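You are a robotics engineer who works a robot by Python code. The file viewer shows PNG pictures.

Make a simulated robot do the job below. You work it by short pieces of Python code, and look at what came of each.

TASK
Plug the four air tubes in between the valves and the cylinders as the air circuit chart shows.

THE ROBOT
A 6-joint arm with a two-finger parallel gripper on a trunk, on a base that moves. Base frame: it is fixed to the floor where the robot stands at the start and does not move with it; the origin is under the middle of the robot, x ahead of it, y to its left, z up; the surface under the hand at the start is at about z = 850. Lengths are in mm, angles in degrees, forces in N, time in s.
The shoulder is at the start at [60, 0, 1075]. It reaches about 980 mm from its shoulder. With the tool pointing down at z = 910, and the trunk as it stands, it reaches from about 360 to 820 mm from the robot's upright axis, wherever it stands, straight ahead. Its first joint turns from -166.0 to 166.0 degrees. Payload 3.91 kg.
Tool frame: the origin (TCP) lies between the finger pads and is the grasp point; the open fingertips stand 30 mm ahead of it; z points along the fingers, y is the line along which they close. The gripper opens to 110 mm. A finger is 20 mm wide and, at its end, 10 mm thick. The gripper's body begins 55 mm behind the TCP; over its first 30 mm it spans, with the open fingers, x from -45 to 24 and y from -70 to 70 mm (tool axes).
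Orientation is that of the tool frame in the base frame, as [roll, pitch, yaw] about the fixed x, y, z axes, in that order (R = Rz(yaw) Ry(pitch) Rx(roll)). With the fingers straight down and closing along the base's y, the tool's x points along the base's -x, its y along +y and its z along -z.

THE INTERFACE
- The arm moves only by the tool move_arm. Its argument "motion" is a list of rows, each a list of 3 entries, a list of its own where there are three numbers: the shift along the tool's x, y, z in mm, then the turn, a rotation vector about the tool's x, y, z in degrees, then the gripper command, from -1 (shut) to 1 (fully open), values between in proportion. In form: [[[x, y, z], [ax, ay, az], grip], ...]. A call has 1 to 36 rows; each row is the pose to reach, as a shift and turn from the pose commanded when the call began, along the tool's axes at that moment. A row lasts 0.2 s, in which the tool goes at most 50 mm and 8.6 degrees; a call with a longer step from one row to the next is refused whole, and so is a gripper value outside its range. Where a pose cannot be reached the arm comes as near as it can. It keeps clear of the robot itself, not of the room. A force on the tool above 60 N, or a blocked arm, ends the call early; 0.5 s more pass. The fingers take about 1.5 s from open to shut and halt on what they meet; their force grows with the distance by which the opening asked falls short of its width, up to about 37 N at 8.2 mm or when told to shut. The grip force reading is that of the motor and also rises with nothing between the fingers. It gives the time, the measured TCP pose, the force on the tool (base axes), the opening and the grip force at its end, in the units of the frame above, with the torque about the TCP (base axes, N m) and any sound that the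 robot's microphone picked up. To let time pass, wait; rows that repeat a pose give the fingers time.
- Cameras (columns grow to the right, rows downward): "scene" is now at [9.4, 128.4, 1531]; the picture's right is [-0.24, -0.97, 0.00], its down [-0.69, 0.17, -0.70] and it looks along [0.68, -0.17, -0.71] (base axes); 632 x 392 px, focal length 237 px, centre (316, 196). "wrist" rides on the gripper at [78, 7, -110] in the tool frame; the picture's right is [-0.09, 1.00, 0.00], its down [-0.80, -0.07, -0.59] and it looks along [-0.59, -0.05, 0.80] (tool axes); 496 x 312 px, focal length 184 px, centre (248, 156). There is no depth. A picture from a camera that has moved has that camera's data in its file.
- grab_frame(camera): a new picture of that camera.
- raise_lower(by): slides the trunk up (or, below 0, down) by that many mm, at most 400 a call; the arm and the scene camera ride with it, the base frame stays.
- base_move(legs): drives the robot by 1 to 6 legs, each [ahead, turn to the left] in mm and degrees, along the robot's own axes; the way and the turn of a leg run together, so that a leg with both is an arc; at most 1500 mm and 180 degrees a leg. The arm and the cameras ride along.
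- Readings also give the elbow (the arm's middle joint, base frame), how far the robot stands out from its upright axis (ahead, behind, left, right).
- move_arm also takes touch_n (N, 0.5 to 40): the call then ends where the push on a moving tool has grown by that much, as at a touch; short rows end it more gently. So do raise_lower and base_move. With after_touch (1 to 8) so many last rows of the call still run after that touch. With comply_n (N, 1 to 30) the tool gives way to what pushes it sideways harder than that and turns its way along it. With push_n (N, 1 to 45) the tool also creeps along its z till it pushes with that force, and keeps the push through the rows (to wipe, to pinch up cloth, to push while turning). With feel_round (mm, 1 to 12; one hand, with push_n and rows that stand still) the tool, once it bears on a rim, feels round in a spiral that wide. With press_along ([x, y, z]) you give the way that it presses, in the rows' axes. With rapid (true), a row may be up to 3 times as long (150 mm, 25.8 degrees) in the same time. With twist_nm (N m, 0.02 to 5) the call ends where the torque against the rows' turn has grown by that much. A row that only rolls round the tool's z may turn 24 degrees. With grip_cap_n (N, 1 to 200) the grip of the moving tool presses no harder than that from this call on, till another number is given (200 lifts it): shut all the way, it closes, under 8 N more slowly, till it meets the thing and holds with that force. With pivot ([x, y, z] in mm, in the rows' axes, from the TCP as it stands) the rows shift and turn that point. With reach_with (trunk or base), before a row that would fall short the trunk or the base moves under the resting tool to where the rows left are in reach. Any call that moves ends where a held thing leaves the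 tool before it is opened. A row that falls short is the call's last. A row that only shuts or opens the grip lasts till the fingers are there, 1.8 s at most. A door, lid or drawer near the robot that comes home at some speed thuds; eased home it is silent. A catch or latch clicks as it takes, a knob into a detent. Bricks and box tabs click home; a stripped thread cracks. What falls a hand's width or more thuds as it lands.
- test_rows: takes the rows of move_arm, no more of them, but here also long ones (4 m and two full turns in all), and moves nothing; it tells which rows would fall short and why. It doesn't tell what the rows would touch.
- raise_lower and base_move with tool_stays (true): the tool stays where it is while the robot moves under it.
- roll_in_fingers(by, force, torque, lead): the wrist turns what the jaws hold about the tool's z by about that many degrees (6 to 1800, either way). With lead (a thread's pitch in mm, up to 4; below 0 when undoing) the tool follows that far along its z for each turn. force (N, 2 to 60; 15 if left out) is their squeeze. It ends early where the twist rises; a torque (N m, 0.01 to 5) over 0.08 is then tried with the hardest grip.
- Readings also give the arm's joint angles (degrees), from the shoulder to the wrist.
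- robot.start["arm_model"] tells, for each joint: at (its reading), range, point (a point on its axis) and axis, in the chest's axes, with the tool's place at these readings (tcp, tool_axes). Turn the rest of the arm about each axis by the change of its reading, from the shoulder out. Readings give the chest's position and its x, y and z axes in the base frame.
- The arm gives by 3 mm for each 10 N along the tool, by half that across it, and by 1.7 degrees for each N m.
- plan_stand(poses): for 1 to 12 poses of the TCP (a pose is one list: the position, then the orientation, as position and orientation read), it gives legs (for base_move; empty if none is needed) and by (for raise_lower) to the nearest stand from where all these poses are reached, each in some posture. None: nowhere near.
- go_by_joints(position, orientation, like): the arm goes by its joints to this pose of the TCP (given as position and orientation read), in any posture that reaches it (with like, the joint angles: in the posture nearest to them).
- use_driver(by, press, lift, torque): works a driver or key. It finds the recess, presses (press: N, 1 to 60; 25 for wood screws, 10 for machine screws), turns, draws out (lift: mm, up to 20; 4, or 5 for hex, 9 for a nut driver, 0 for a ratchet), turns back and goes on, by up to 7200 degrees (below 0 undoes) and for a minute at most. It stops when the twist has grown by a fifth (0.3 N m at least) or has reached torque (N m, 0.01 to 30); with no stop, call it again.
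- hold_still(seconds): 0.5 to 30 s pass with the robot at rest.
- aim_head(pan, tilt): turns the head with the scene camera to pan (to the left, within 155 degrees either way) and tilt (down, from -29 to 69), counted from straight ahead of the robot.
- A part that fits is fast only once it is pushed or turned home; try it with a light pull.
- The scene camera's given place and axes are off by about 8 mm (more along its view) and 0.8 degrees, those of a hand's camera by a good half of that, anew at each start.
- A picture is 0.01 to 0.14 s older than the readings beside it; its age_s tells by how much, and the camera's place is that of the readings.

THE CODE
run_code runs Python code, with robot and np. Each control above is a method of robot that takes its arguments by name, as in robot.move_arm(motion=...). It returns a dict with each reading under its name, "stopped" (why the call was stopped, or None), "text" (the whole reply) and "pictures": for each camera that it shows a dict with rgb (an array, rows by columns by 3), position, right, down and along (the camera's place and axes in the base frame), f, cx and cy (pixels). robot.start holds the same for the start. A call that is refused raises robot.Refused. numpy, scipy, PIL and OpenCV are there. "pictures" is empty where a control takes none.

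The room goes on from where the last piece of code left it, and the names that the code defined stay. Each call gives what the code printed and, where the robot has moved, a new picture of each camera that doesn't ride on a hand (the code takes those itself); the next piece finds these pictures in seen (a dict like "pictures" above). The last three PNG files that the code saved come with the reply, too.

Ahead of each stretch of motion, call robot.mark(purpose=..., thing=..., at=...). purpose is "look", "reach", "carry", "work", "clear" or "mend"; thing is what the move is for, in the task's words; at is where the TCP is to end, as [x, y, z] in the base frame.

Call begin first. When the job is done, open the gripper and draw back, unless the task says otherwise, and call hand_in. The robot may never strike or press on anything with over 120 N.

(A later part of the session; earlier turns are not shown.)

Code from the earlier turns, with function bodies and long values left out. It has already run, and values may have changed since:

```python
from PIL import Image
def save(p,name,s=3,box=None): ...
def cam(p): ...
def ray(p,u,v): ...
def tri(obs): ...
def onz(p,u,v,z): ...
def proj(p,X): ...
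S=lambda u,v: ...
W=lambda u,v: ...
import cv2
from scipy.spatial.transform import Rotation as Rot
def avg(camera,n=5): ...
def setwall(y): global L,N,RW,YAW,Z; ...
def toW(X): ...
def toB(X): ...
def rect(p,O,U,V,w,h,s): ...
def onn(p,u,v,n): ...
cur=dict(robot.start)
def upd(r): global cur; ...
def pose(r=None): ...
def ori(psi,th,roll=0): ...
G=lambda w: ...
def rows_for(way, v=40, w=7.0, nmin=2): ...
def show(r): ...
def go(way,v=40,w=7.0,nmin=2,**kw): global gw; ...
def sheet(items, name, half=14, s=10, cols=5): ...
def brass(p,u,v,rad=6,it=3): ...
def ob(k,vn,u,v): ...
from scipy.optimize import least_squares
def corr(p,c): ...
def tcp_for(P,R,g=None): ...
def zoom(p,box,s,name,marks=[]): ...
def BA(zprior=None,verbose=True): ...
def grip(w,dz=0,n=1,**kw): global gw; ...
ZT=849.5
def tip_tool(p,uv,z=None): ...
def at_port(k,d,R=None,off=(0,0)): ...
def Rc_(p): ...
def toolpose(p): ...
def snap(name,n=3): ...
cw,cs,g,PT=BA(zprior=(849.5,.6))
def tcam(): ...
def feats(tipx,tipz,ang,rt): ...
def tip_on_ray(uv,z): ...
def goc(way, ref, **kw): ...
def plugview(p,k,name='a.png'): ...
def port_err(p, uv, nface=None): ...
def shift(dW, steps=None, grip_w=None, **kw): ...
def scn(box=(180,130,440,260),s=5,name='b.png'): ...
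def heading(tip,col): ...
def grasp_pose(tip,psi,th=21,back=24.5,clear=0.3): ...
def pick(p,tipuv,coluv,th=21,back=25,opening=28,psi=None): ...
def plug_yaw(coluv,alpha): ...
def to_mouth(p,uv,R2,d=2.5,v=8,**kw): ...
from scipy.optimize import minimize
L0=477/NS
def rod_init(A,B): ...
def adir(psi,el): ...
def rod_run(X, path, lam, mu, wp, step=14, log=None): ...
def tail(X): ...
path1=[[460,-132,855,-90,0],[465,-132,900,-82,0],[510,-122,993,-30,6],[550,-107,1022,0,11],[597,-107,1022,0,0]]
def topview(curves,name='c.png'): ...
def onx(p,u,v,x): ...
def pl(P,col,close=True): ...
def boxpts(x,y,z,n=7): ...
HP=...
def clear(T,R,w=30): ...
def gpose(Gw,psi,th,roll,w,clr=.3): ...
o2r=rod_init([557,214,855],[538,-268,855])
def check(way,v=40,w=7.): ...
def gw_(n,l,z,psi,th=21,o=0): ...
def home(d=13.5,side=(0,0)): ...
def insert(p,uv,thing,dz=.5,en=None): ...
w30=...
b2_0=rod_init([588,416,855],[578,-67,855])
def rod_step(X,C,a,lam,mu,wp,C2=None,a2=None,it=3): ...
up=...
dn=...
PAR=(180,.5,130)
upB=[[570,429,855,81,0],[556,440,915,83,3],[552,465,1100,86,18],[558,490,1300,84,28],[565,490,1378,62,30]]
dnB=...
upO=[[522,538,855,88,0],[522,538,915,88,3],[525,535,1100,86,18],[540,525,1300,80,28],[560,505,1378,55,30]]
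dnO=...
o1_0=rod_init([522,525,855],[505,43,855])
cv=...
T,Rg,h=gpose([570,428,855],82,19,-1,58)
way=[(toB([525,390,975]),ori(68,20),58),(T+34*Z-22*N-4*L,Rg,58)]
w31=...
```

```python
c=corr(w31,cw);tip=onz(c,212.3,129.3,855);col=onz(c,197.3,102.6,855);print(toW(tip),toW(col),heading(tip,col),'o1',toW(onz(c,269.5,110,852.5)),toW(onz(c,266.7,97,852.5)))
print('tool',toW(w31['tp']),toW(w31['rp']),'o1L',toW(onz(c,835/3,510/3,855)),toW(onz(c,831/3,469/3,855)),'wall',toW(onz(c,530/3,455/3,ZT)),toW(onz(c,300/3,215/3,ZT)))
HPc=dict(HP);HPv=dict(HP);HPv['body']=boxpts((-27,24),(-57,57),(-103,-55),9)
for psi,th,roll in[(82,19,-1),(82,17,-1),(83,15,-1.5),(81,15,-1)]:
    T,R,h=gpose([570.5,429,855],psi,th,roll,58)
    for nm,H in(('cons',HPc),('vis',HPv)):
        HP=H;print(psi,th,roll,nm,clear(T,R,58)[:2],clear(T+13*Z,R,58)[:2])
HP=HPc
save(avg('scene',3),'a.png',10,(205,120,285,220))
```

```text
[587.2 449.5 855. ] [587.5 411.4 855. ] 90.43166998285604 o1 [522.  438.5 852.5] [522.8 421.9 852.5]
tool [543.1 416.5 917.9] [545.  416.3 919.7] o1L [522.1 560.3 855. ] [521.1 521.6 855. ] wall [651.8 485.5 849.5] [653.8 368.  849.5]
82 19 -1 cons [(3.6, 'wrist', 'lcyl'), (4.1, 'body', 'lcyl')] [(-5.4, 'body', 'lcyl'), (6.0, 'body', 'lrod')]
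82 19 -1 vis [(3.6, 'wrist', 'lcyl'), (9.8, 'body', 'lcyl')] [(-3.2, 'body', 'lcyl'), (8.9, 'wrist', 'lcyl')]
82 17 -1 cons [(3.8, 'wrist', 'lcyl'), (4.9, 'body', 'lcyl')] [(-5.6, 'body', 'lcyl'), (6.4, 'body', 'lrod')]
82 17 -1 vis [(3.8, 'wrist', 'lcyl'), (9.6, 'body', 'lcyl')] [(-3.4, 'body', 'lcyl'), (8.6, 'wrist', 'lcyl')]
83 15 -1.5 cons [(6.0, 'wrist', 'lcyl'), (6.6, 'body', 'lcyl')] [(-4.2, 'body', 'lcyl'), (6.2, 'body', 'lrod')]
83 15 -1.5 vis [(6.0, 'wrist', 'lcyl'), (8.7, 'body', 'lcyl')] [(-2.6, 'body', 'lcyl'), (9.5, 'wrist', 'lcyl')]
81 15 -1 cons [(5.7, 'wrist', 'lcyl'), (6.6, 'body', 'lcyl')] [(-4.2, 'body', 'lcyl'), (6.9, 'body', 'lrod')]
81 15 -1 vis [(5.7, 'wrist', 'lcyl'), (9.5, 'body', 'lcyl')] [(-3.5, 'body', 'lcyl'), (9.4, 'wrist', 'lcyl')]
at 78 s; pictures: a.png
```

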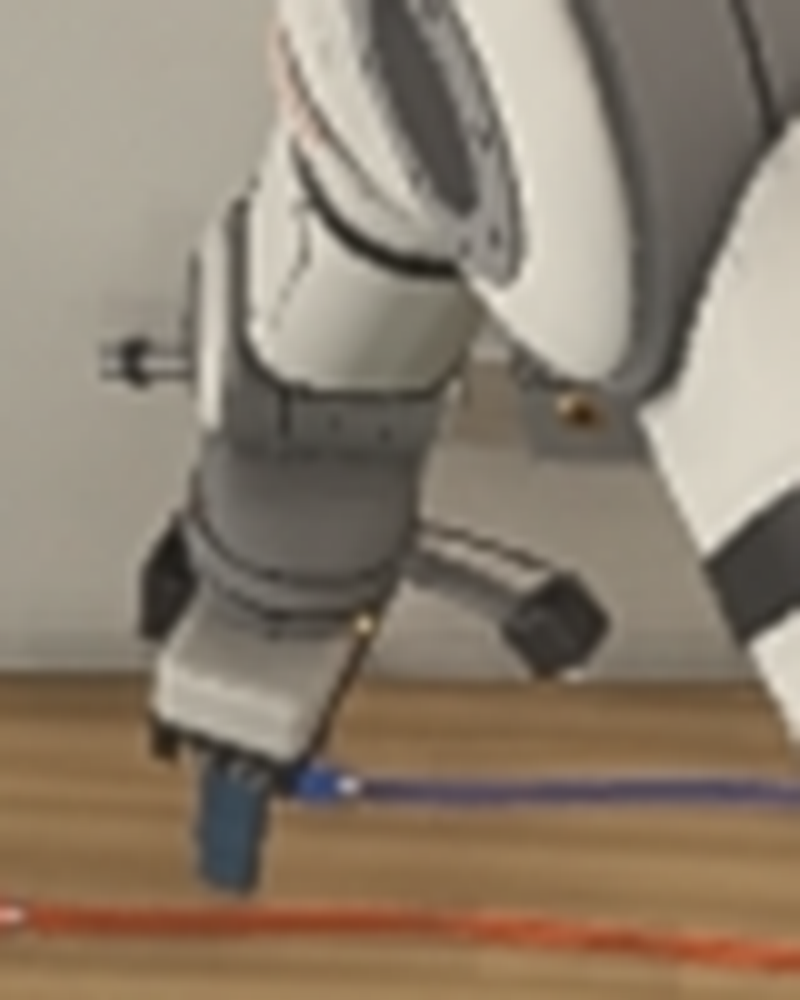

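```python
def gpose2(nf,l,psi,th,roll,w,h):
    # pose with the near finger's outer rear corner at n=nf and h above the table
    R=ori(psi,th,roll);cs4=np.array([[10,s*(w/2+9),30] for s in(-1,1)]);q=toW(cs4@R.T);k=np.argmin(q[:,0])
    T=np.array([nf-q[k,0],l-toW(R@[0,0,28.5])[1],ZT+h-q[k,2]]);return toB(T),R
W_=59
A=gpose2(527,426,81,18,-10,W_,12);A2=gpose2(529,426,81,18,-9,W_,5);B=gpose2(530,426,81,18,-2.5,W_,0.5);B2=gpose2(530,426,81,18,-2.5,W_,-2.5)
way=[(*A,W_),(*A2,W_),(*B,W_),(*B2,W_)]
p,R=w31['tp'],w31['tR']
cur_bak=dict(cur);cur['position']=p.tolist();cur['orientation']=Rot.from_matrix(R).as_euler('xyz',degrees=True).tolist()
rows=rows_for(way,v=5,w=2);cur=cur_bak
for s,a,g_ in rows:
    T=p+R@np.array(s);Rr=R@Rot.from_rotvec(a,degrees=True).as_matrix()
    f=toW(T+np.array([[10,y,30] for y in(-W_/2-10,-W_/2,W_/2,W_/2+10)])@Rr.T);f[:,2]-=ZT
    HP=HPc;a1=clear(T+2*N,Rr,W_)[0];HP=HPv;a2=clear(T+2*N,Rr,W_)[0];print(f[:,[0,2]].round(1).tolist(),a1,a2)
HP=HPc
```

```text
[[585.9, 36.2], [576.0, 35.9], [517.6, 33.8], [507.7, 33.5]] (7.3, 'body', 'lcyl') (8.2, 'body', 'lcyl')
[[589.5, 34.6], [579.6, 34.1], [521.3, 30.6], [511.4, 30.0]] (6.6, 'body', 'lcyl') (7.3, 'body', 'lcyl')
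[[593.4, 32.7], [583.5, 31.8], [525.3, 26.7], [515.5, 25.9]] (6.2, 'body', 'lcyl') (6.7, 'body', 'lcyl')
[[597.1, 30.3], [587.3, 29.2], [529.4, 22.3], [519.5, 21.1]] (6.4, 'body', 'lcyl') (7.0, 'body', 'lcyl')
[[600.6, 27.6], [590.8, 26.2], [533.2, 17.3], [523.4, 15.9]] (7.2, 'body', 'lcyl') (7.7, 'body', 'lcyl')
[[603.3, 24.1], [593.6, 22.4], [536.2, 12.4], [526.5, 10.7]] (7.4, 'body', 'lcyl') (8.3, 'body', 'lcyl')
[[604.7, 18.5], [595.0, 16.9], [537.4, 7.5], [527.7, 5.9]] (5.4, 'body', 'lcyl') (6.9, 'body', 'lcyl')
[[605.8, 14.0], [596.0, 12.7], [538.2, 4.9], [528.4, 3.6]] (1.8, 'body', 'lcyl') (3.3, 'body', 'lcyl')
[[606.8, 10.5], [596.9, 9.5], [538.9, 3.7], [529.1, 2.7]] (-2.8, 'body', 'lcyl') (0.0, 'body', 'lcyl')
[[607.3, 7.3], [597.4, 6.6], [539.3, 2.5], [529.4, 1.8]] (-1.4, 'body', 'lcyl') (3.4, 'body', 'lcyl')
[[607.0, 3.9], [597.1, 3.5], [538.9, 0.9], [529.0, 0.5]] (2.3, 'body', 'lcyl') (7.0, 'body', 'lcyl')
[[607.0, 0.9], [597.1, 0.5], [538.9, -2.1], [529.0, -2.5]] (3.7, 'body', 'lcyl') (7.5, 'wrist', 'lcyl')
at 78 s; pictures: none, as the robot has not moved
```

```python
HPc['body']=np.vstack([boxpts((-45,24),(-57,57),(-105,-55),9),boxpts((-45,24),(-57,57),(-105,-104),25)]);HPv['body']=np.vstack([boxpts((-27,24),(-57,57),(-103,-55),9),boxpts((-27,24),(-57,57),(-103,-102),25),boxpts((-45,-27),(-35,35),(-110,-55),7)])
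for psi,th in[(81,18),(81,22),(81,26),(78,22),(78,26),(84,24)]:
    out=[]
    for roll in(-9,-7,-6,-5,-4,-3,-2):
        T,R=gpose2(529.5,426,psi,th,roll,W_,.5);HP=HPc;a1=clear(T+2*N,R,W_)[0];HP=HPv;a2=clear(T+2*N,R,W_)[0];out.append((roll,a1[0],a2[0],a2[1][0]))
    print(psi,th,out)
HP=HPc
```

```text
81 18 [(-9, 5.3, 6.8, 'b'), (-7, 0.7, 2.0, 'b'), (-6, -1.6, 1.8, 'b'), (-5, -1.9, 3.3, 'b'), (-4, -0.9, 4.8, 'b'), (-3, 0.1, 6.3, 'b'), (-2, 1.3, 7.8, 'b')]
81 22 [(-9, 5.0, 8.3, 'b'), (-7, 0.8, 3.5, 'b'), (-6, -1.0, 2.7, 'b'), (-5, -3.6, 4.0, 'b'), (-4, -3.1, 5.5, 'b'), (-3, -1.6, 7.0, 'b'), (-2, -0.0, 6.9, 'w')]
81 26 [(-9, 6.4, 9.6, 'b'), (-7, 2.3, 5.3, 'b'), (-6, -0.0, 4.5, 'b'), (-5, -2.1, 5.4, 'b'), (-4, -2.8, 6.9, 'b'), (-3, -1.2, 8.4, 'b'), (-2, 0.3, 8.3, 'w')]
78 22 [(-9, 5.4, 9.5, 'b'), (-7, 1.4, 5.0, 'b'), (-6, -0.3, 3.5, 'b'), (-5, -2.9, 4.0, 'b'), (-4, -3.1, 5.5, 'b'), (-3, -1.6, 7.0, 'b'), (-2, -0.0, 8.6, 'b')]
78 26 [(-9, 7.3, 11.5, 'b'), (-7, 3.4, 7.2, 'b'), (-6, 0.9, 5.8, 'b'), (-5, -0.8, 5.7, 'b'), (-4, -2.8, 6.9, 'b'), (-3, -1.2, 8.4, 'b'), (-2, 0.3, 10.0, 'b')]
84 24 [(-9, 5.2, 7.4, 'b'), (-7, 0.9, 3.0, 'b'), (-6, -1.0, 3.2, 'b'), (-5, -3.6, 4.6, 'b'), (-4, -3.0, 6.1, 'b'), (-3, -1.5, 6.4, 'w'), (-2, 0.1, 2.7, 'w')]
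at 78 s; pictures: none, as the robot has not moved
```

```python
W_=60
A=gpose2(526,425.5,80,24,-10.5,W_,11);A2=gpose2(529,425.5,80,24,-10,W_,2.5);B=gpose2(529.5,425.5,80,24,-5,W_,0.8)
r=goc([(*A,W_),(*A2,W_),(*B,W_)],w31,v=6,w=2.2,touch_n=3);w32=snap('w32');zoom(w32,(185,95,305,175),11,'a.png')
f=toW(w32['tp']+np.array([[10,y,30] for y in(-W_/2-10,-W_/2,W_/2,W_/2+10)])@w32['tR'].T);print(f,toW(B[0]),toW(w32['tp']))
```

```text
t 80.4 W [564.6 413.1 886.1] psi 82.6 th 24.3 F(W) [-0.3  0.7 -0.1] T [-0.03, 0.01, 0.0] w 60.4 0.2 stop stopped in row 11: the force on the tool changed by as much as was asked; the commanded pose now lies on the row's line, as far along as the tool got q [-19.8, 43.9, 0.0, 97.3, 38.0, 20.5, -80.3]
    ["joints allow a turn about the tool's z of: [250.0, -90.0]", "stopped in row 11: the force on the tool changed by as much as was asked; the commanded pose now lies on the row's line, as far along as the tool got"]
[[607.4 407.6 859.1]
 [597.7 409.4 857.9]
 [539.1 420.3 850.7]
 [529.4 422.1 849.5]] [564.5 414.5 885.1] [564.1 412.3 885.6]
at 80 s; pictures: scene, a.png
```

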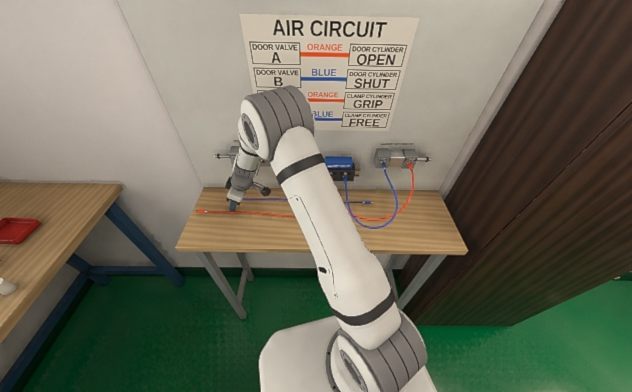

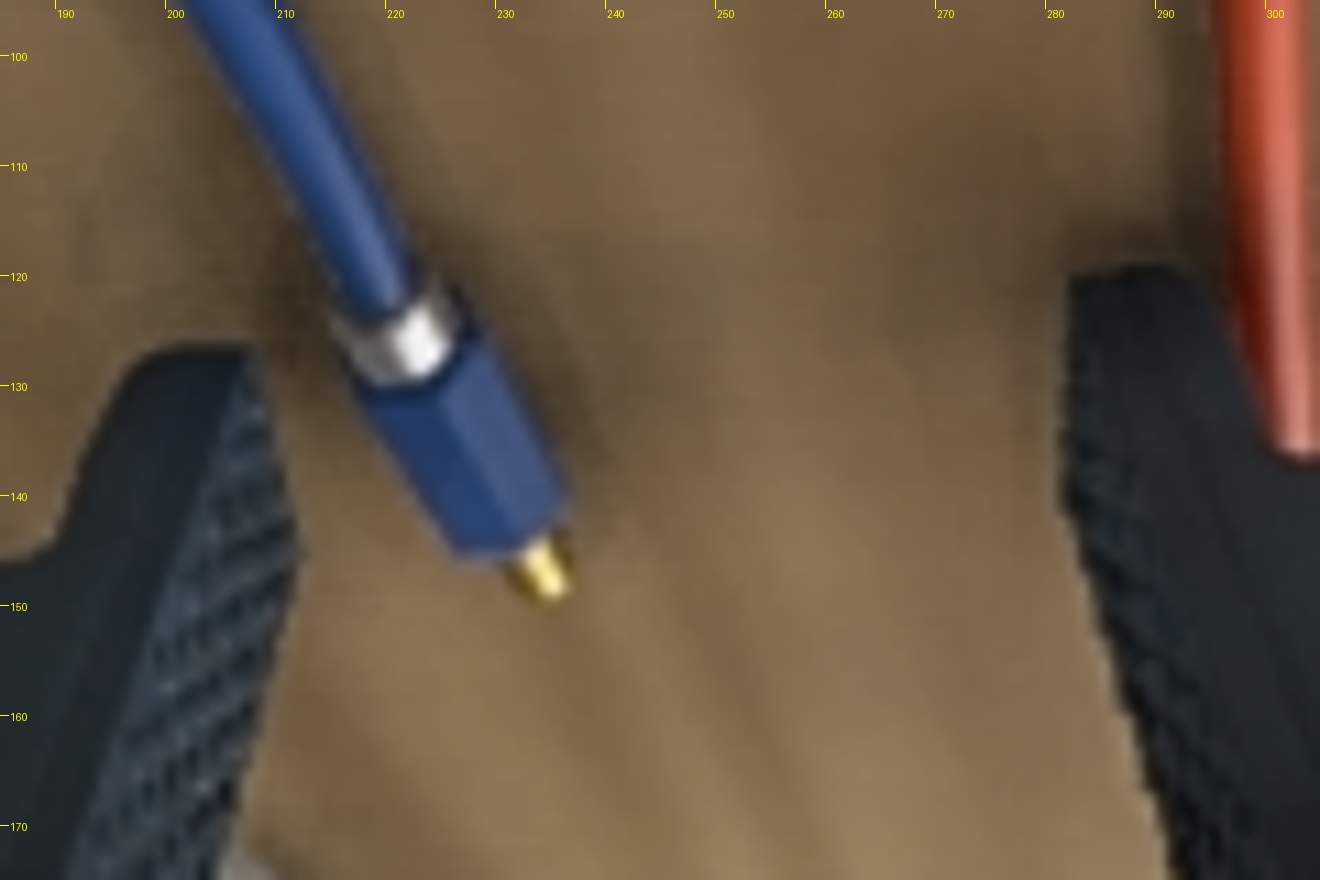

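```python
c=corr(w32,cw);tip=onz(c,234.8,147.6,855);col=onz(c,220.6,124.3,855);print(toW(tip),toW(col))
lg_=toW(tip)[1]-25.5
M=gpose2(528.5,lg_,81,24,-4,57,1.5);C=gpose2(530,lg_,85,21.5,-1,32,1.5);D=gpose2(531,lg_,86,21,0,28,-2.5)
HP=HPv;print([clear(P+2*N,R,w)[0] for (P,R),w in[(M,57),(C,32),(D,28)]]);HP=HPc
r=goc([(*M,57),(*C,32),(*D,28)],w32,v=3.5,w=1.6,touch_n=3);w33=snap('w33');zoom(w33,(185,95,305,175),11,'a.png');print(toW(w33['tp']),toW(D[0]))
```

```text
[588.8 450.8 855. ] [588.8 412.4 855. ]
[(5.2, 'body', 'lcyl'), (9.3, 'body', 'lcyl'), (5.8, 'wrist', 'lcyl')]
t 82.7 W [554.5 414.9 881.4] psi 85.6 th 20.9 F(W) [-0.4 -0.2  1.3] T [-0.04, 0.0, -0.01] w 33.3 0.0 stop stopped in row 8: the force on the tool changed by as much as was asked; the commanded pose now lies on the row's line, as far along as the tool got q [-19.3, 46.3, 0.0, 91.9, 31.6, 32.7, -77.5]
    ["joints allow a turn about the tool's z of: [250.0, -90.0]", "stopped in row 8: the force on the tool changed by as much as was asked; the commanded pose now lies on the row's line, as far along as the tool got"]
[554.7 416.5 881.9] [553.8 415.2 878.6]
at 83 s; pictures: scene, a.png
```

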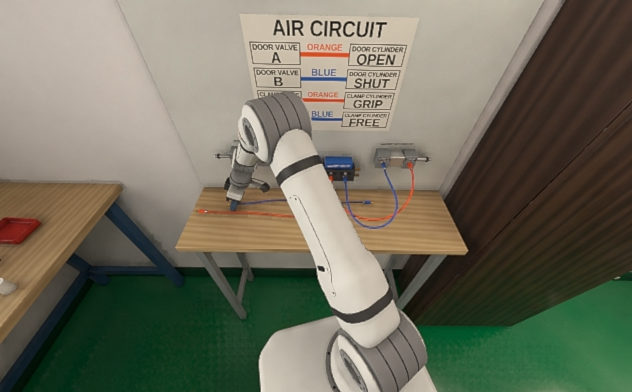

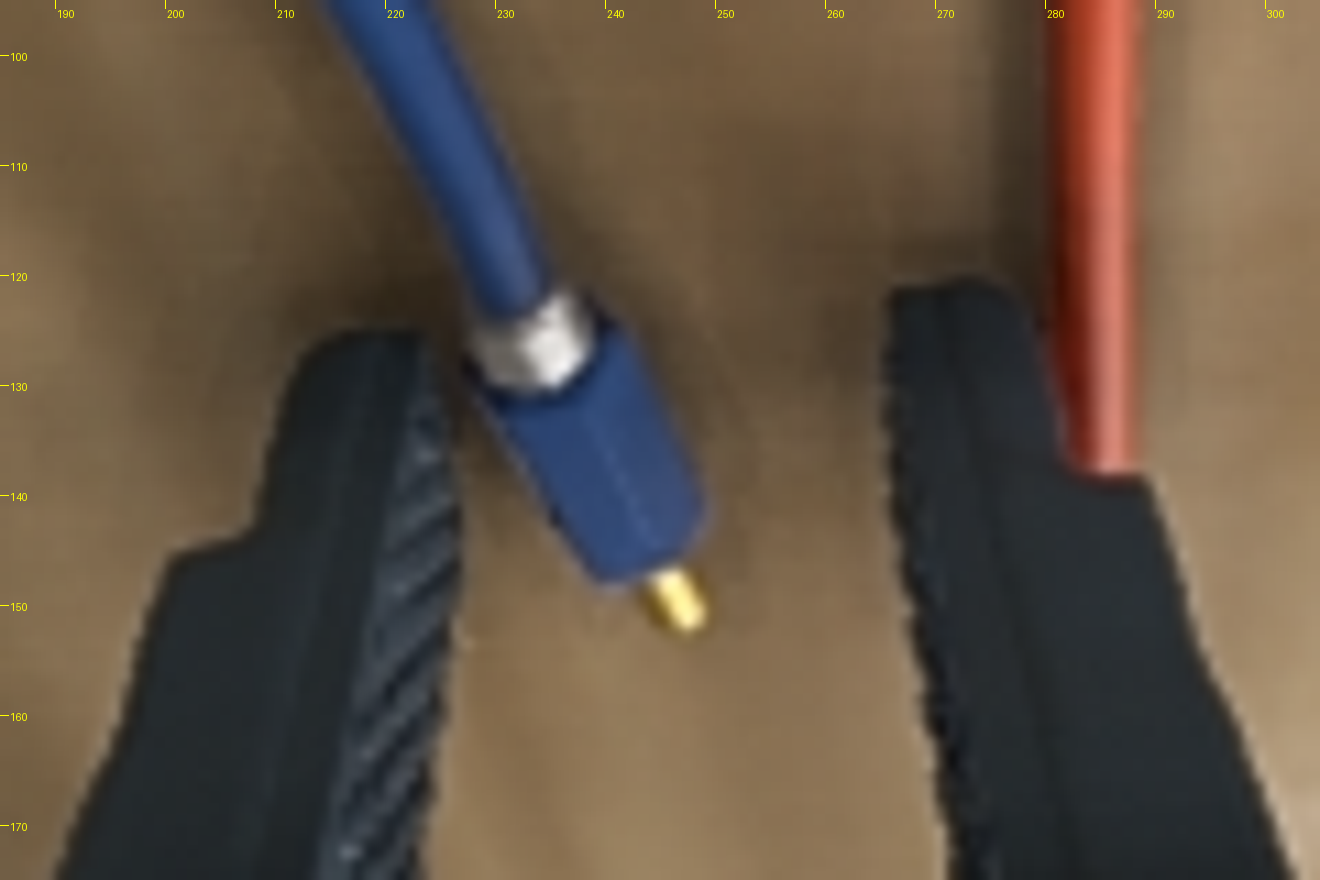

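```python
r=grip(0);w34=snap('w34');plugview(w34,'v2')
```

```text
t 83.3 W [554.6 415.  881.5] psi 85.6 th 20.9 F(W) [-0.3 -0.1  1.1] T [-0.02, 0.01, 0.07] w 11.3 37.1 stop None q [-19.2, 46.4, 0.0, 91.8, 31.6, 32.9, -77.4]
    ['mean force: [0.01, -0.52, 1.03]', "joints allow a turn about the tool's z of: [250.0, -90.0]"]
port px [371.5 263.5] tip px [247.7 149.5]
at 83 s; pictures: scene, a.png
```

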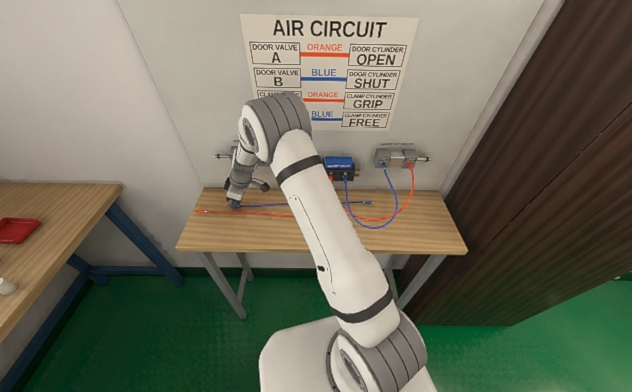

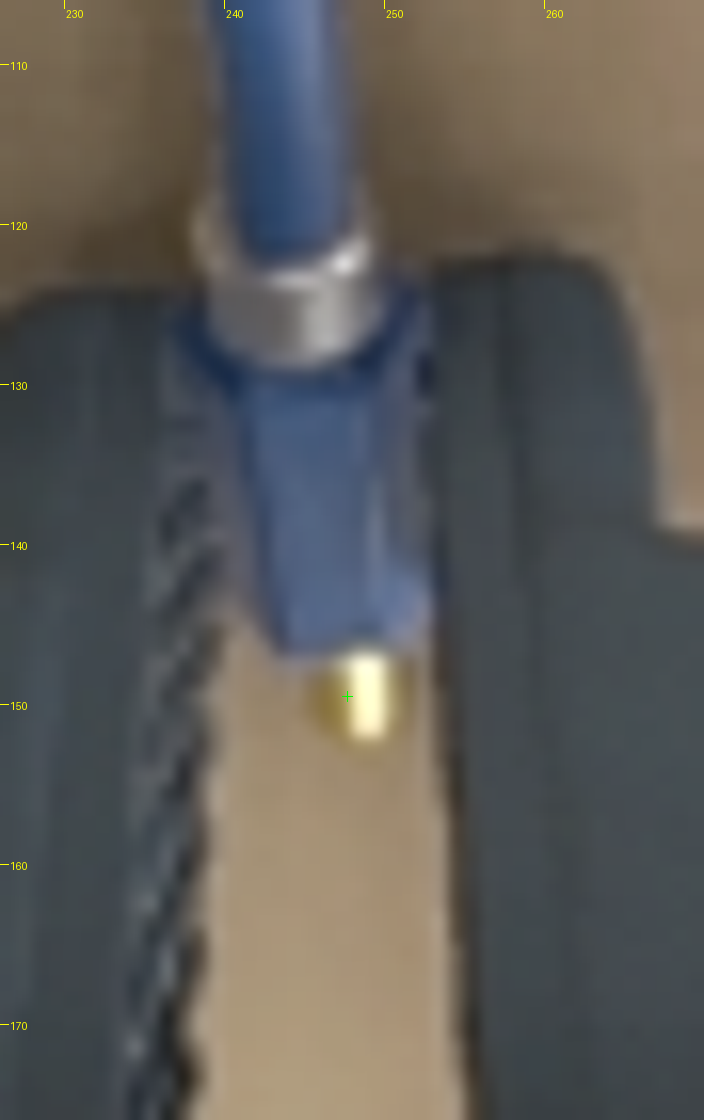

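```python
am=robot.start['arm_model'];AT=np.array(am['at']);AP=np.array(am['point']);AA=np.array(am['axis']);TA=np.array(am['tool_axes']).T
def fk(q):
    R=np.eye(3);t=np.zeros(3);pts_=[]
    for i in range(7):
        pts_.append(R@AP[i]+t)
        if i==2: continue
        Ri_=Rot.from_rotvec(AA[i]*np.radians(q[i]-AT[i])).as_matrix();t=t+R@(AP[i]-Ri_@AP[i]);R=R@Ri_
    ch=np.array(cur['chest position']);return R@np.array(am['tcp'])+t+ch,R@TA,np.array(pts_)+ch
def ik(T,R,q0):
    idx=[0,1,3,4,5,6]
    def f(x):
        q=np.array(q0,float);q[idx]=x;p,Rr,_=fk(q);return np.r_[p-T,200*Rot.from_matrix(Rr.T@R).as_rotvec()]
    s=least_squares(f,np.array(q0)[idx]);q=np.array(q0,float);q[idx]=s.x;return q,np.abs(s.fun).max()
print(fk(cur['joint angles'])[0],cur['position'])
TIP=tip_on_ray((248.1,150.2),36.8)
def wp(q,al=21): return gw_(q[0],q[1],q[2],q[3],al+q[4])
upB=[[542,434,885,84,1],[540,445,960,85,6],[545,468,1110,86,18],[555,490,1300,84,28],[565,500,1378,62,30]]
dnB=[[582,480,1386,5,30],[575,410,1368,-38,29],[560,290,1300,-42,24],[552,180,1180,-28,14],[548,132,1050,-8,4]]
Ri=ori(0,19);way=[wp(q) for q in upB+dnB]+[(at_port('v2',25,off=(-1.5,0)),Ri,0)]
rows=rows_for(way,36,6.5);p,R=pose();q=np.array(cur['joint angles'])
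for i,(s,a,g_) in enumerate(rows):
    T=p+R@np.array(s);Rr=R@Rot.from_rotvec(a,degrees=True).as_matrix();q,e=ik(T,Rr,q)
    print(i,toW(T).round(0),q.round(0),round(e,1),clear(T,Rr,12)[0])
```

```text
[640.8 264.2 880.9] [640.4, 264.0, 881.5]
0 [545. 420. 898.] [-20.  44.   0.  94.  32.  32. -76.] 0.0 (7.7, 'body', 'lcyl')
1 [541. 425. 917.] [-21.  42.   0.  94.  32.  33. -75.] 0.0 (12.3, 'body', 'lcyl')
2 [540. 428. 939.] [-20.  40.   0.  94.  33.  34. -75.] 0.0 (13.3, 'body', 'lcyl')
3 [539. 430. 962.] [-20.  38.   0.  94.  34.  36. -76.] 0.0 (14.0, 'body', 'lcyl')
4 [539. 433. 987.] [-20.  36.   0.  94.  35.  38. -77.] 0.0 (14.8, 'body', 'lcyl')
5 [ 539.  436. 1013.] [-20.  34.   0.  94.  37.  39. -77.] 0.0 (17.0, 'body', 'lcyl')
6 [ 539.  439. 1039.] [-19.  32.   0.  93.  38.  41. -78.] 0.0 (26.1, 'body', 'lcyl')
7 [ 541.  443. 1067.] [-19.  30.   0.  92.  40.  43. -78.] 0.0 (47.9, 'body', 'lcyl')
8 [ 542.  446. 1095.] [-19.  29.   0.  90.  41.  45. -78.] 0.0 (55.8, 'body', 'wall')
9 [ 543.  450. 1125.] [-18.  27.   0.  89.  43.  47. -78.] 0.0 (54.6, 'body', 'wall')
10 [ 545.  453. 1156.] [-18.  26.   0.  86.  43.  50. -76.] 0.0 (53.4, 'body', 'wall')
11 [ 546.  456. 1189.] [-18.  25.   0.  83.  43.  52. -74.] 0.0 (52.0, 'body', 'wall')
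12 [ 548.  459. 1224.] [-18.  24.   0.  80.  42.  54. -71.] 0.0 (50.5, 'body', 'wall')
13 [ 550.  463. 1258.] [-18.  23.   0.  76.  42.  57. -69.] 0.0 (49.0, 'body', 'wall')
14 [ 552.  466. 1290.] [-18.  23.   0.  72.  42.  59. -66.] 0.0 (47.7, 'body', 'wall')
15 [ 553.  469. 1319.] [-18.  23.   0.  68.  43.  61. -64.] 0.0 (46.8, 'body', 'wall')
16 [ 554.  473. 1347.] [-19.  22.   0.  66.  39.  58. -55.] 0.0 (48.6, 'body', 'wall')
17 [ 554.  477. 1374.] [-21.  21.   0.  64.  33.  56. -45.] 0.0 (51.4, 'body', 'wall')
18 [ 554.  480. 1393.] [-22.  20.   0.  62.  27.  53. -35.] 0.0 (55.0, 'body', 'wall')
19 [ 555.  481. 1397.] [-24.  19.   0.  63.  20.  50. -26.] 0.0 (58.8, 'body', 'wall')
20 [ 556.  481. 1398.] [-26.  18.   0.  64.  12.  48. -15.] 0.0 (63.1, 'body', 'wall')
21 [ 557.  481. 1400.] [-28.  18.   0.  64.   3.  47.  -4.] 0.0 (65.9, 'fing', 'wall')
22 [ 558.  481. 1401.] [-30.  18.   0.  64.  -6.  47.   8.] 0.0 (64.2, 'fing', 'wall')
23 [ 558.  481. 1402.] [-32.  19.   0.  63. -15.  49.  19.] 0.0 (63.0, 'fing', 'wall')
24 [ 559.  480. 1403.] [-34.  20.   0.  61. -23.  53.  29.] 0.0 (62.4, 'fing', 'wall')
25 [ 560.  480. 1403.] [-35.  22.   0.  58. -29.  57.  38.] 0.0 (62.3, 'fing', 'wall')
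26 [ 560.  479. 1404.] [-37.  24.   0.  55. -34.  62.  45.] 0.0 (62.8, 'fing', 'wall')
27 [ 560.  478. 1404.] [-38.  27.   0.  51. -38.  68.  51.] 0.0 (63.9, 'fing', 'wall')
28 [ 560.  476. 1403.] [-39.  29.   0.  46. -42.  74.  56.] 0.0 (64.4, 'fing', 'wall')
29 [ 560.  470. 1402.] [-40.  32.   0.  42. -44.  81.  60.] 0.0 (63.0, 'fing', 'wall')
30 [ 560.  463. 1399.] [-40.  35.   0.  37. -47.  87.  64.] 0.0 (62.2, 'fing', 'wall')
31 [ 560.  453. 1396.] [-40.  38.   0.  33. -49.  92.  67.] 0.0 (62.0, 'fing', 'wall')
32 [ 559.  442. 1392.] [-40.  40.   0.  29. -50.  98.  69.] 0.0 (62.4, 'fing', 'wall')
33 [ 558.  429. 1388.] [-39.  43.   0.  25. -52. 103.  72.] 0.0 (63.3, 'fing', 'wall')
34 [ 557.  412. 1381.] [-38.  40.   0.  31. -51. 103.  76.] 0.0 (65.0, 'fing', 'wall')
35 [ 554.  383. 1367.] [-36.  32.   0.  47. -49.  98.  82.] 0.0 (68.5, 'fing', 'wall')
36 [ 550.  347. 1348.] [-34.  25.   0.  60. -47.  93.  86.] 0.0 (73.0, 'fing', 'wall')
37 [ 546.  314. 1327.] [-32.  21.   0.  70. -45.  88.  89.] 0.0 (76.6, 'body', 'wall')
38 [ 544.  287. 1307.] [-30.  17.   0.  78. -44.  83.  89.] 0.0 (78.3, 'body', 'wall')
39 [ 542.  261. 1286.] [-27.  13.   0.  85. -42.  76.  87.] 0.0 (80.5, 'body', 'wall')
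40 [ 540.  237. 1263.] [-24.  10.   0.  92. -41.  70.  85.] 0.0 (82.4, 'body', 'wall')
41 [ 539.  215. 1240.] [-21.   8.   0.  98. -39.  64.  82.] 0.0 (84.0, 'body', 'wall')
42 [ 538.  196. 1216.] [-18.   7.   0. 103. -38.  58.  79.] 0.0 (85.2, 'body', 'wall')
43 [ 538.  181. 1192.] [-16.   6.   0. 107. -36.  53.  74.] 0.0 (86.5, 'body', 'wall')
44 [ 537.  167. 1167.] [-13.   5.   0. 111. -33.  47.  68.] 0.0 (88.5, 'body', 'wall')
45 [ 536.  155. 1141.] [-10.   6.   0. 114. -31.  42.  62.] 0.0 (90.4, 'body', 'wall')
46 [ 536.  145. 1115.] [ -7.   7.   0. 117. -28.  37.  55.] 0.0 (92.1, 'body', 'wall')
47 [ 536.  137. 1091.] [ -5.   8.   0. 119. -24.  33.  48.] 0.0 (74.1, 'fing', 'sol')
48 [ 537.  132. 1067.] [ -4.  10.   0. 120. -21.  29.  42.] 0.0 (60.7, 'fing', 'sol')
49 [ 539.  129. 1045.] [ -2.  12.   0. 121. -19.  27.  38.] 0.0 (53.5, 'fing', 'sol')
50 [ 543.  127. 1023.] [ -1.  15.   0. 121. -17.  25.  33.] 0.0 (46.2, 'fing', 'block')
51 [ 547.  125. 1002.] [ -1.  18.   0. 120. -15.  23.  29.] 0.0 (42.2, 'fing', 'block')
52 [551. 126. 983.] [ -0.  20.   0. 120. -13.  22.  25.] 0.0 (38.8, 'fing', 'block')
at 83 s; pictures: none, as the robot has not moved
```

```python
def jcheck(way,v=36,w=6.5,every=2):
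    rows=rows_for(way,v,w);p,R=pose();q=np.array(cur['joint angles']);Q=[];cl=[]
    for i,(s,a,g_) in enumerate(rows):
        T=p+R@np.array(s);Rr=R@Rot.from_rotvec(a,degrees=True).as_matrix();q,e=ik(T,Rr,q);Q.append(q);cl.append(clear(T,Rr,12)[0][0])
    Q=np.array(Q);print(len(rows),'qmin',Q.min(0),'qmax',Q.max(0),'max step',np.abs(np.diff(Q,axis=0)).max(0),'clear',min(cl))
upB=[[540,434,885,84,1],[538,445,960,85,6],[545,466,1110,86,17],[555,485,1300,82,26],[570,490,1378,52,28],[586,475,1384,15,27]]
dnB=[[585,435,1362,-12,24],[570,305,1295,-30,19],[555,190,1180,-24,12],[550,134,1050,-8,4]]
jcheck([wp(q) for q in upB+dnB]+[(at_port('v2',25,off=(-1.5,0)),Ri,0)])
b2_1=rod_step(b2_0,np.array([572,412,855.]),adir(87,0),*PAR);lg=[]
B=rod_run(b2_1,[[556,426,855,86,0]]+upB+dnB+[[562,126,955,0,0],[597,126,955,0,0]],*PAR,step=12,log=lg)
for X in lg[2:]: print(X[1].round(0),tail(X),'low',X[:,2].min().round(0),'front',X[:,0].min().round(0))
```

```text
49 qmin [-36.8   5.8   0.   46.7 -39.7  21.8 -77.3] qmax [ -0.1  43.9   0.  120.5  41.   82.6  77.7] max step [ 2.7  4.   0.   8.4  8.3  5.1 10.9] clear 8.8
[ 544.  451. 1105.] ([566.0, 21.0, 856.0], -84, -13) low 851.0 front 541.0
[ 553.  471. 1293.] ([547.0, 205.0, 869.0], -87, -56) low 852.0 front 542.0
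[ 561.  479. 1370.] ([495.0, 394.0, 885.0], -126, -87) low 865.0 front 495.0
[ 572.  471. 1377.] ([467.0, 443.0, 892.0], -165, -87) low 872.0 front 466.0
[ 571.  438. 1355.] ([459.0, 457.0, 875.0], -173, -87) low 855.0 front 458.0
[ 557.  313. 1290.] ([453.0, 451.0, 865.0], 51, -67) low 847.0 front 428.0
[ 541.  196. 1177.] ([449.0, 442.0, 854.0], 63, -18) low 848.0 front 396.0
[ 534.  136. 1049.] ([448.0, 444.0, 853.0], 63, 2) low 852.0 front 380.0
[546. 126. 955.] ([443.0, 456.0, 854.0], 61, 2) low 851.0 front 369.0
[581. 126. 955.] ([423.0, 470.0, 854.0], 72, 2) low 852.0 front 387.0
at 83 s; pictures: none, as the robot has not moved
```

```python
upB=[[540,434,885,84,1],[538,445,960,85,6],[545,468,1110,86,17],[555,492,1300,82,26],[573,503,1378,52,28],[595,500,1384,15,27]]
way=[wp(q) for q in upB];jcheck(way)
print(robot.test_rows(motion=rows_for(way,34,6))['text'])
robot.mark(purpose='carry',thing='blue tube out from under the loops, to door valve port B',at=at_port('v2',-10).tolist())
r=goc(way,w34,v=34,w=6);w35=snap('w35');save(w35,'b.png',2);plugview(w35,'v2');sc=scn((120,0,400,280),4,'c.png')
```

```text
27 qmin [-35.6  20.6   0.   45.7 -27.9  32.3 -77.2] qmax [-18.6  43.8   0.   94.8  40.9  65.7  37.4] max step [1.7 2.4 0.  4.4 7.1 2.9 9.8] clear 8.9
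every row is in reach
t 89.4 W [ 571.9  493.1 1404.4] psi 14.5 th 48.5 F(W) [-0.1 -0.1 -0.4] T [-0.03, 0.0, -0.02] w 11.3 37.2 stop None q [-35.7, 28.3, 0.0, 46.8, -28.3, 65.0, 38.2]
    ["joints allow a turn about the tool's z of: [130.0, -210.0]"]
port px [-326.7 -449.7] tip px [248.1 150.2]
at 91 s; pictures: scene, b.png, a.png, c.png
```

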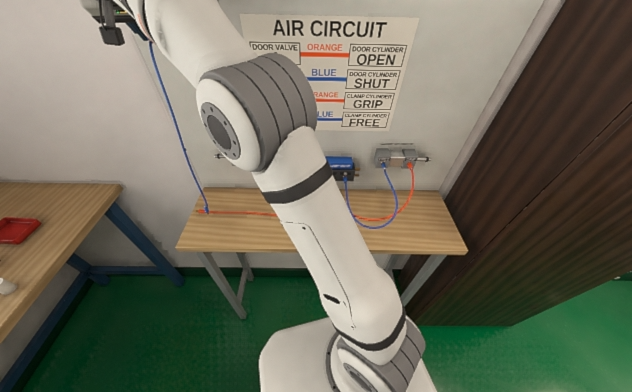

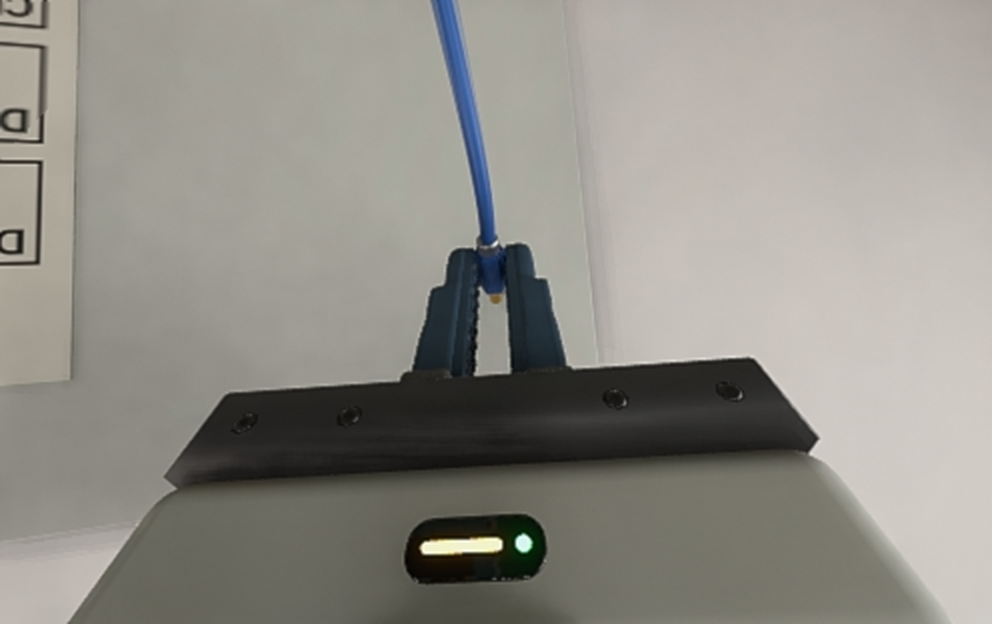

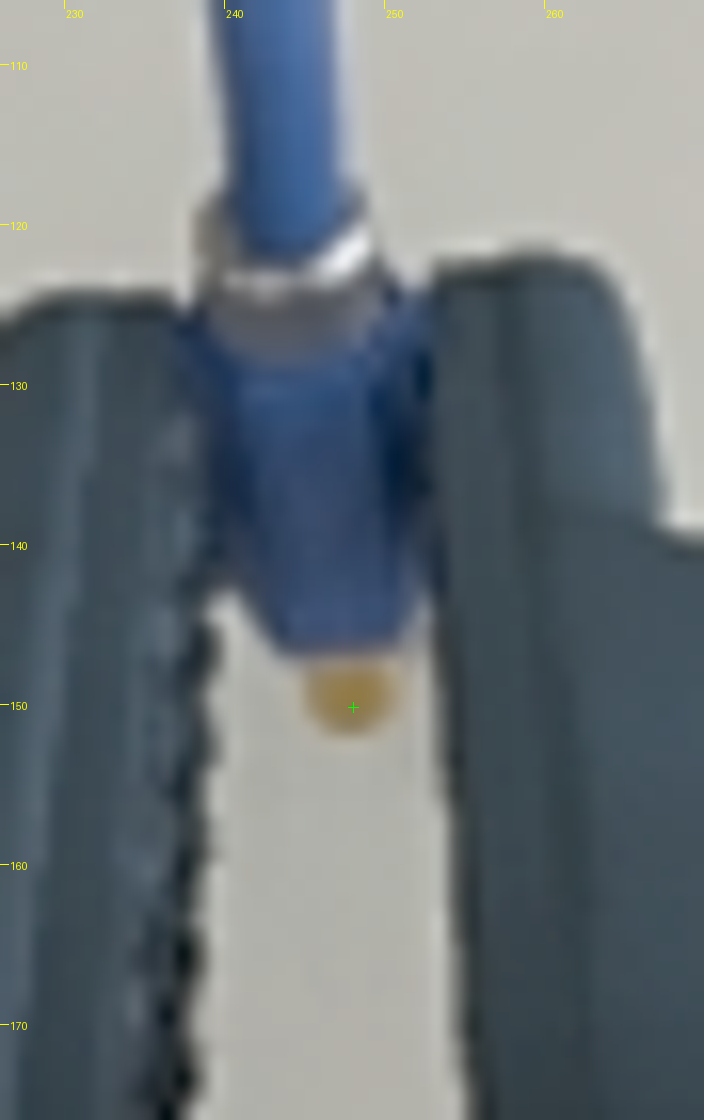

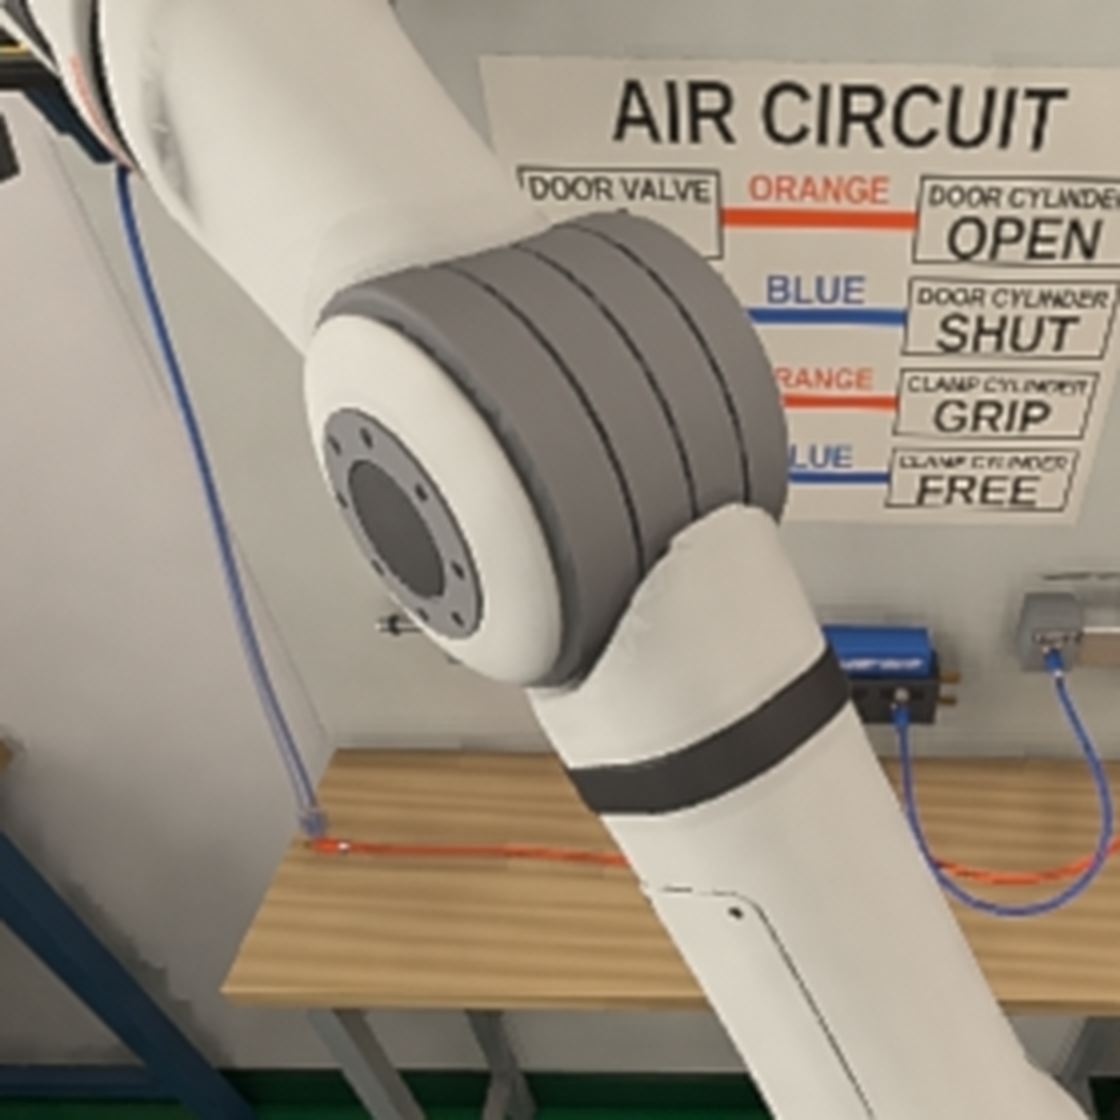

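```python
ims=[]
for i in range(10):
    p=robot.grab_frame(camera='scene')['pictures']['scene'];ims.append(cv2.resize(p['rgb'][175:240,180:245],None,fx=4.5,fy=4.5,interpolation=cv2.INTER_CUBIC))
Image.fromarray(np.vstack([np.hstack(ims[:5]),np.hstack(ims[5:])])).save('a.png')
cs_=corr(p,cs);print(cam(p))
for z in(870,885,900): print(z,toW(onz(cs_,207,215,z)),toW(onz(cs_,198,210,z)))
X=rod_run(rod_step(b2_0,np.array([572,412,855.]),adir(87,0),*PAR),[[556,426,855,86,0]]+upB,*PAR,step=20);print(X[-1],proj(cs_,toB(X[-1])))
```

```text
{'position': array([   9.5,  128.5, 1531. ]), 'right': array([-0.2, -1. ,  0. ]), 'down': array([-0.7,  0.2, -0.7]), 'along': array([ 0.7, -0.2, -0.7]), 'f': 236.6, 'cx': 316.0, 'cy': 196.0, 'age_s': 0.032}
870 [495.  507.9 870. ] [517.5 547.7 870. ]
885 [483.1 499.2 885. ] [505.  538.1 885. ]
900 [471.2 490.6 900. ] [492.6 528.6 900. ]
[475.1 466.5 872.3] [216.8 219.2]
at 95 s; pictures: a.png
```

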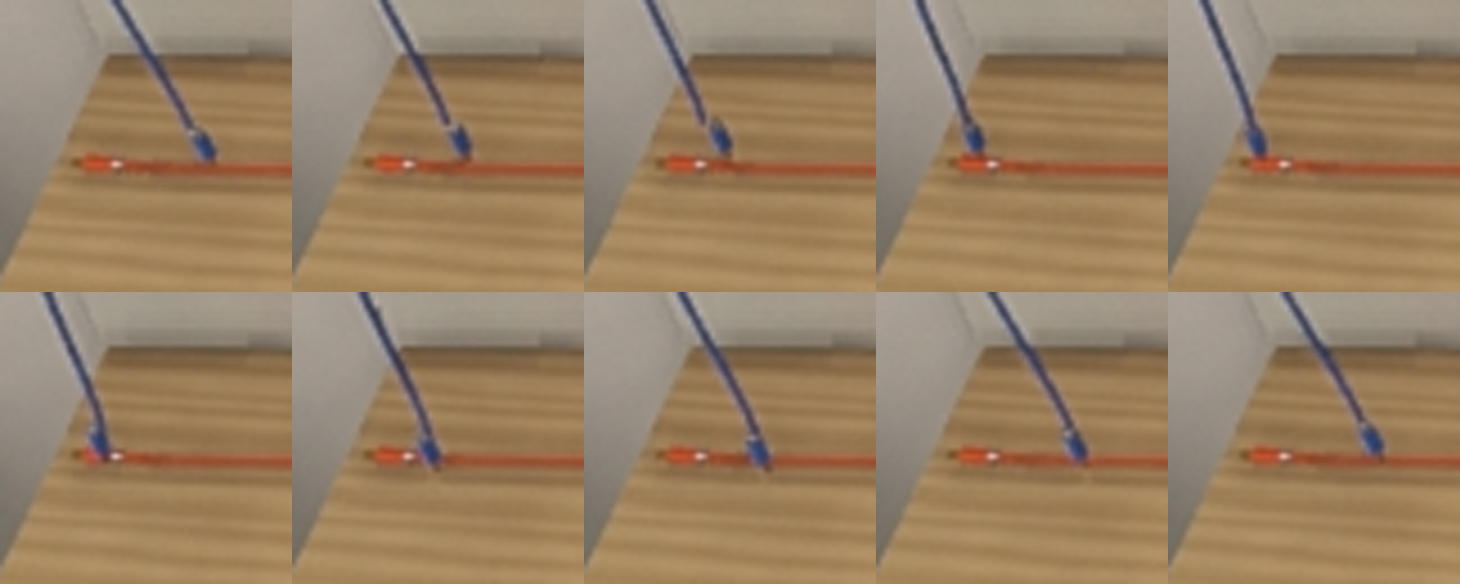

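```python
dnB=[[570,470,1356,-8,24],[566,330,1292,-30,19],[560,200,1180,-25,12],[555,136,1050,-9,4]]
Ri=ori(0,20);PT['v2']=toB([609.7,126.5,954.8]);PT['v1']=toB([609.7,178.5,954.8])
way=[wp(q) for q in dnB]+[(at_port('v2',22),Ri,0)];jcheck(way,30,5)
r=goc(way,w35,v=30,w=5);w36=snap('w36');save(w36,'b.png',3);plugview(w36,'v2');sc=scn((165,130,400,270),5,'c.png')
```

```text
27 qmin [-39.4   7.    0.   44.8 -39.9  20.6  27.1] qmax [ -0.2  31.2   0.  120.3 -14.2  82.5  79.3] max step [2.8 3.  0.  6.5 2.4 5.2 5.4] clear 36.0
t 102.9 W [552.1 121.4 984.2] psi -0.1 th 20.0 F(W) [-0.1 -0.1 -0.1] T [0.0, 0.04, 0.01] w 11.3 37.0 stop None q [-0.2, 20.1, 0.0, 120.4, -15.4, 20.9, 28.1]
    ["joints allow a turn about the tool's z of: [140.0, -200.0]"]
port px [251.9 161.7] tip px [248.1 150.2]
at 103 s; pictures: scene, b.png, a.png, c.png
```

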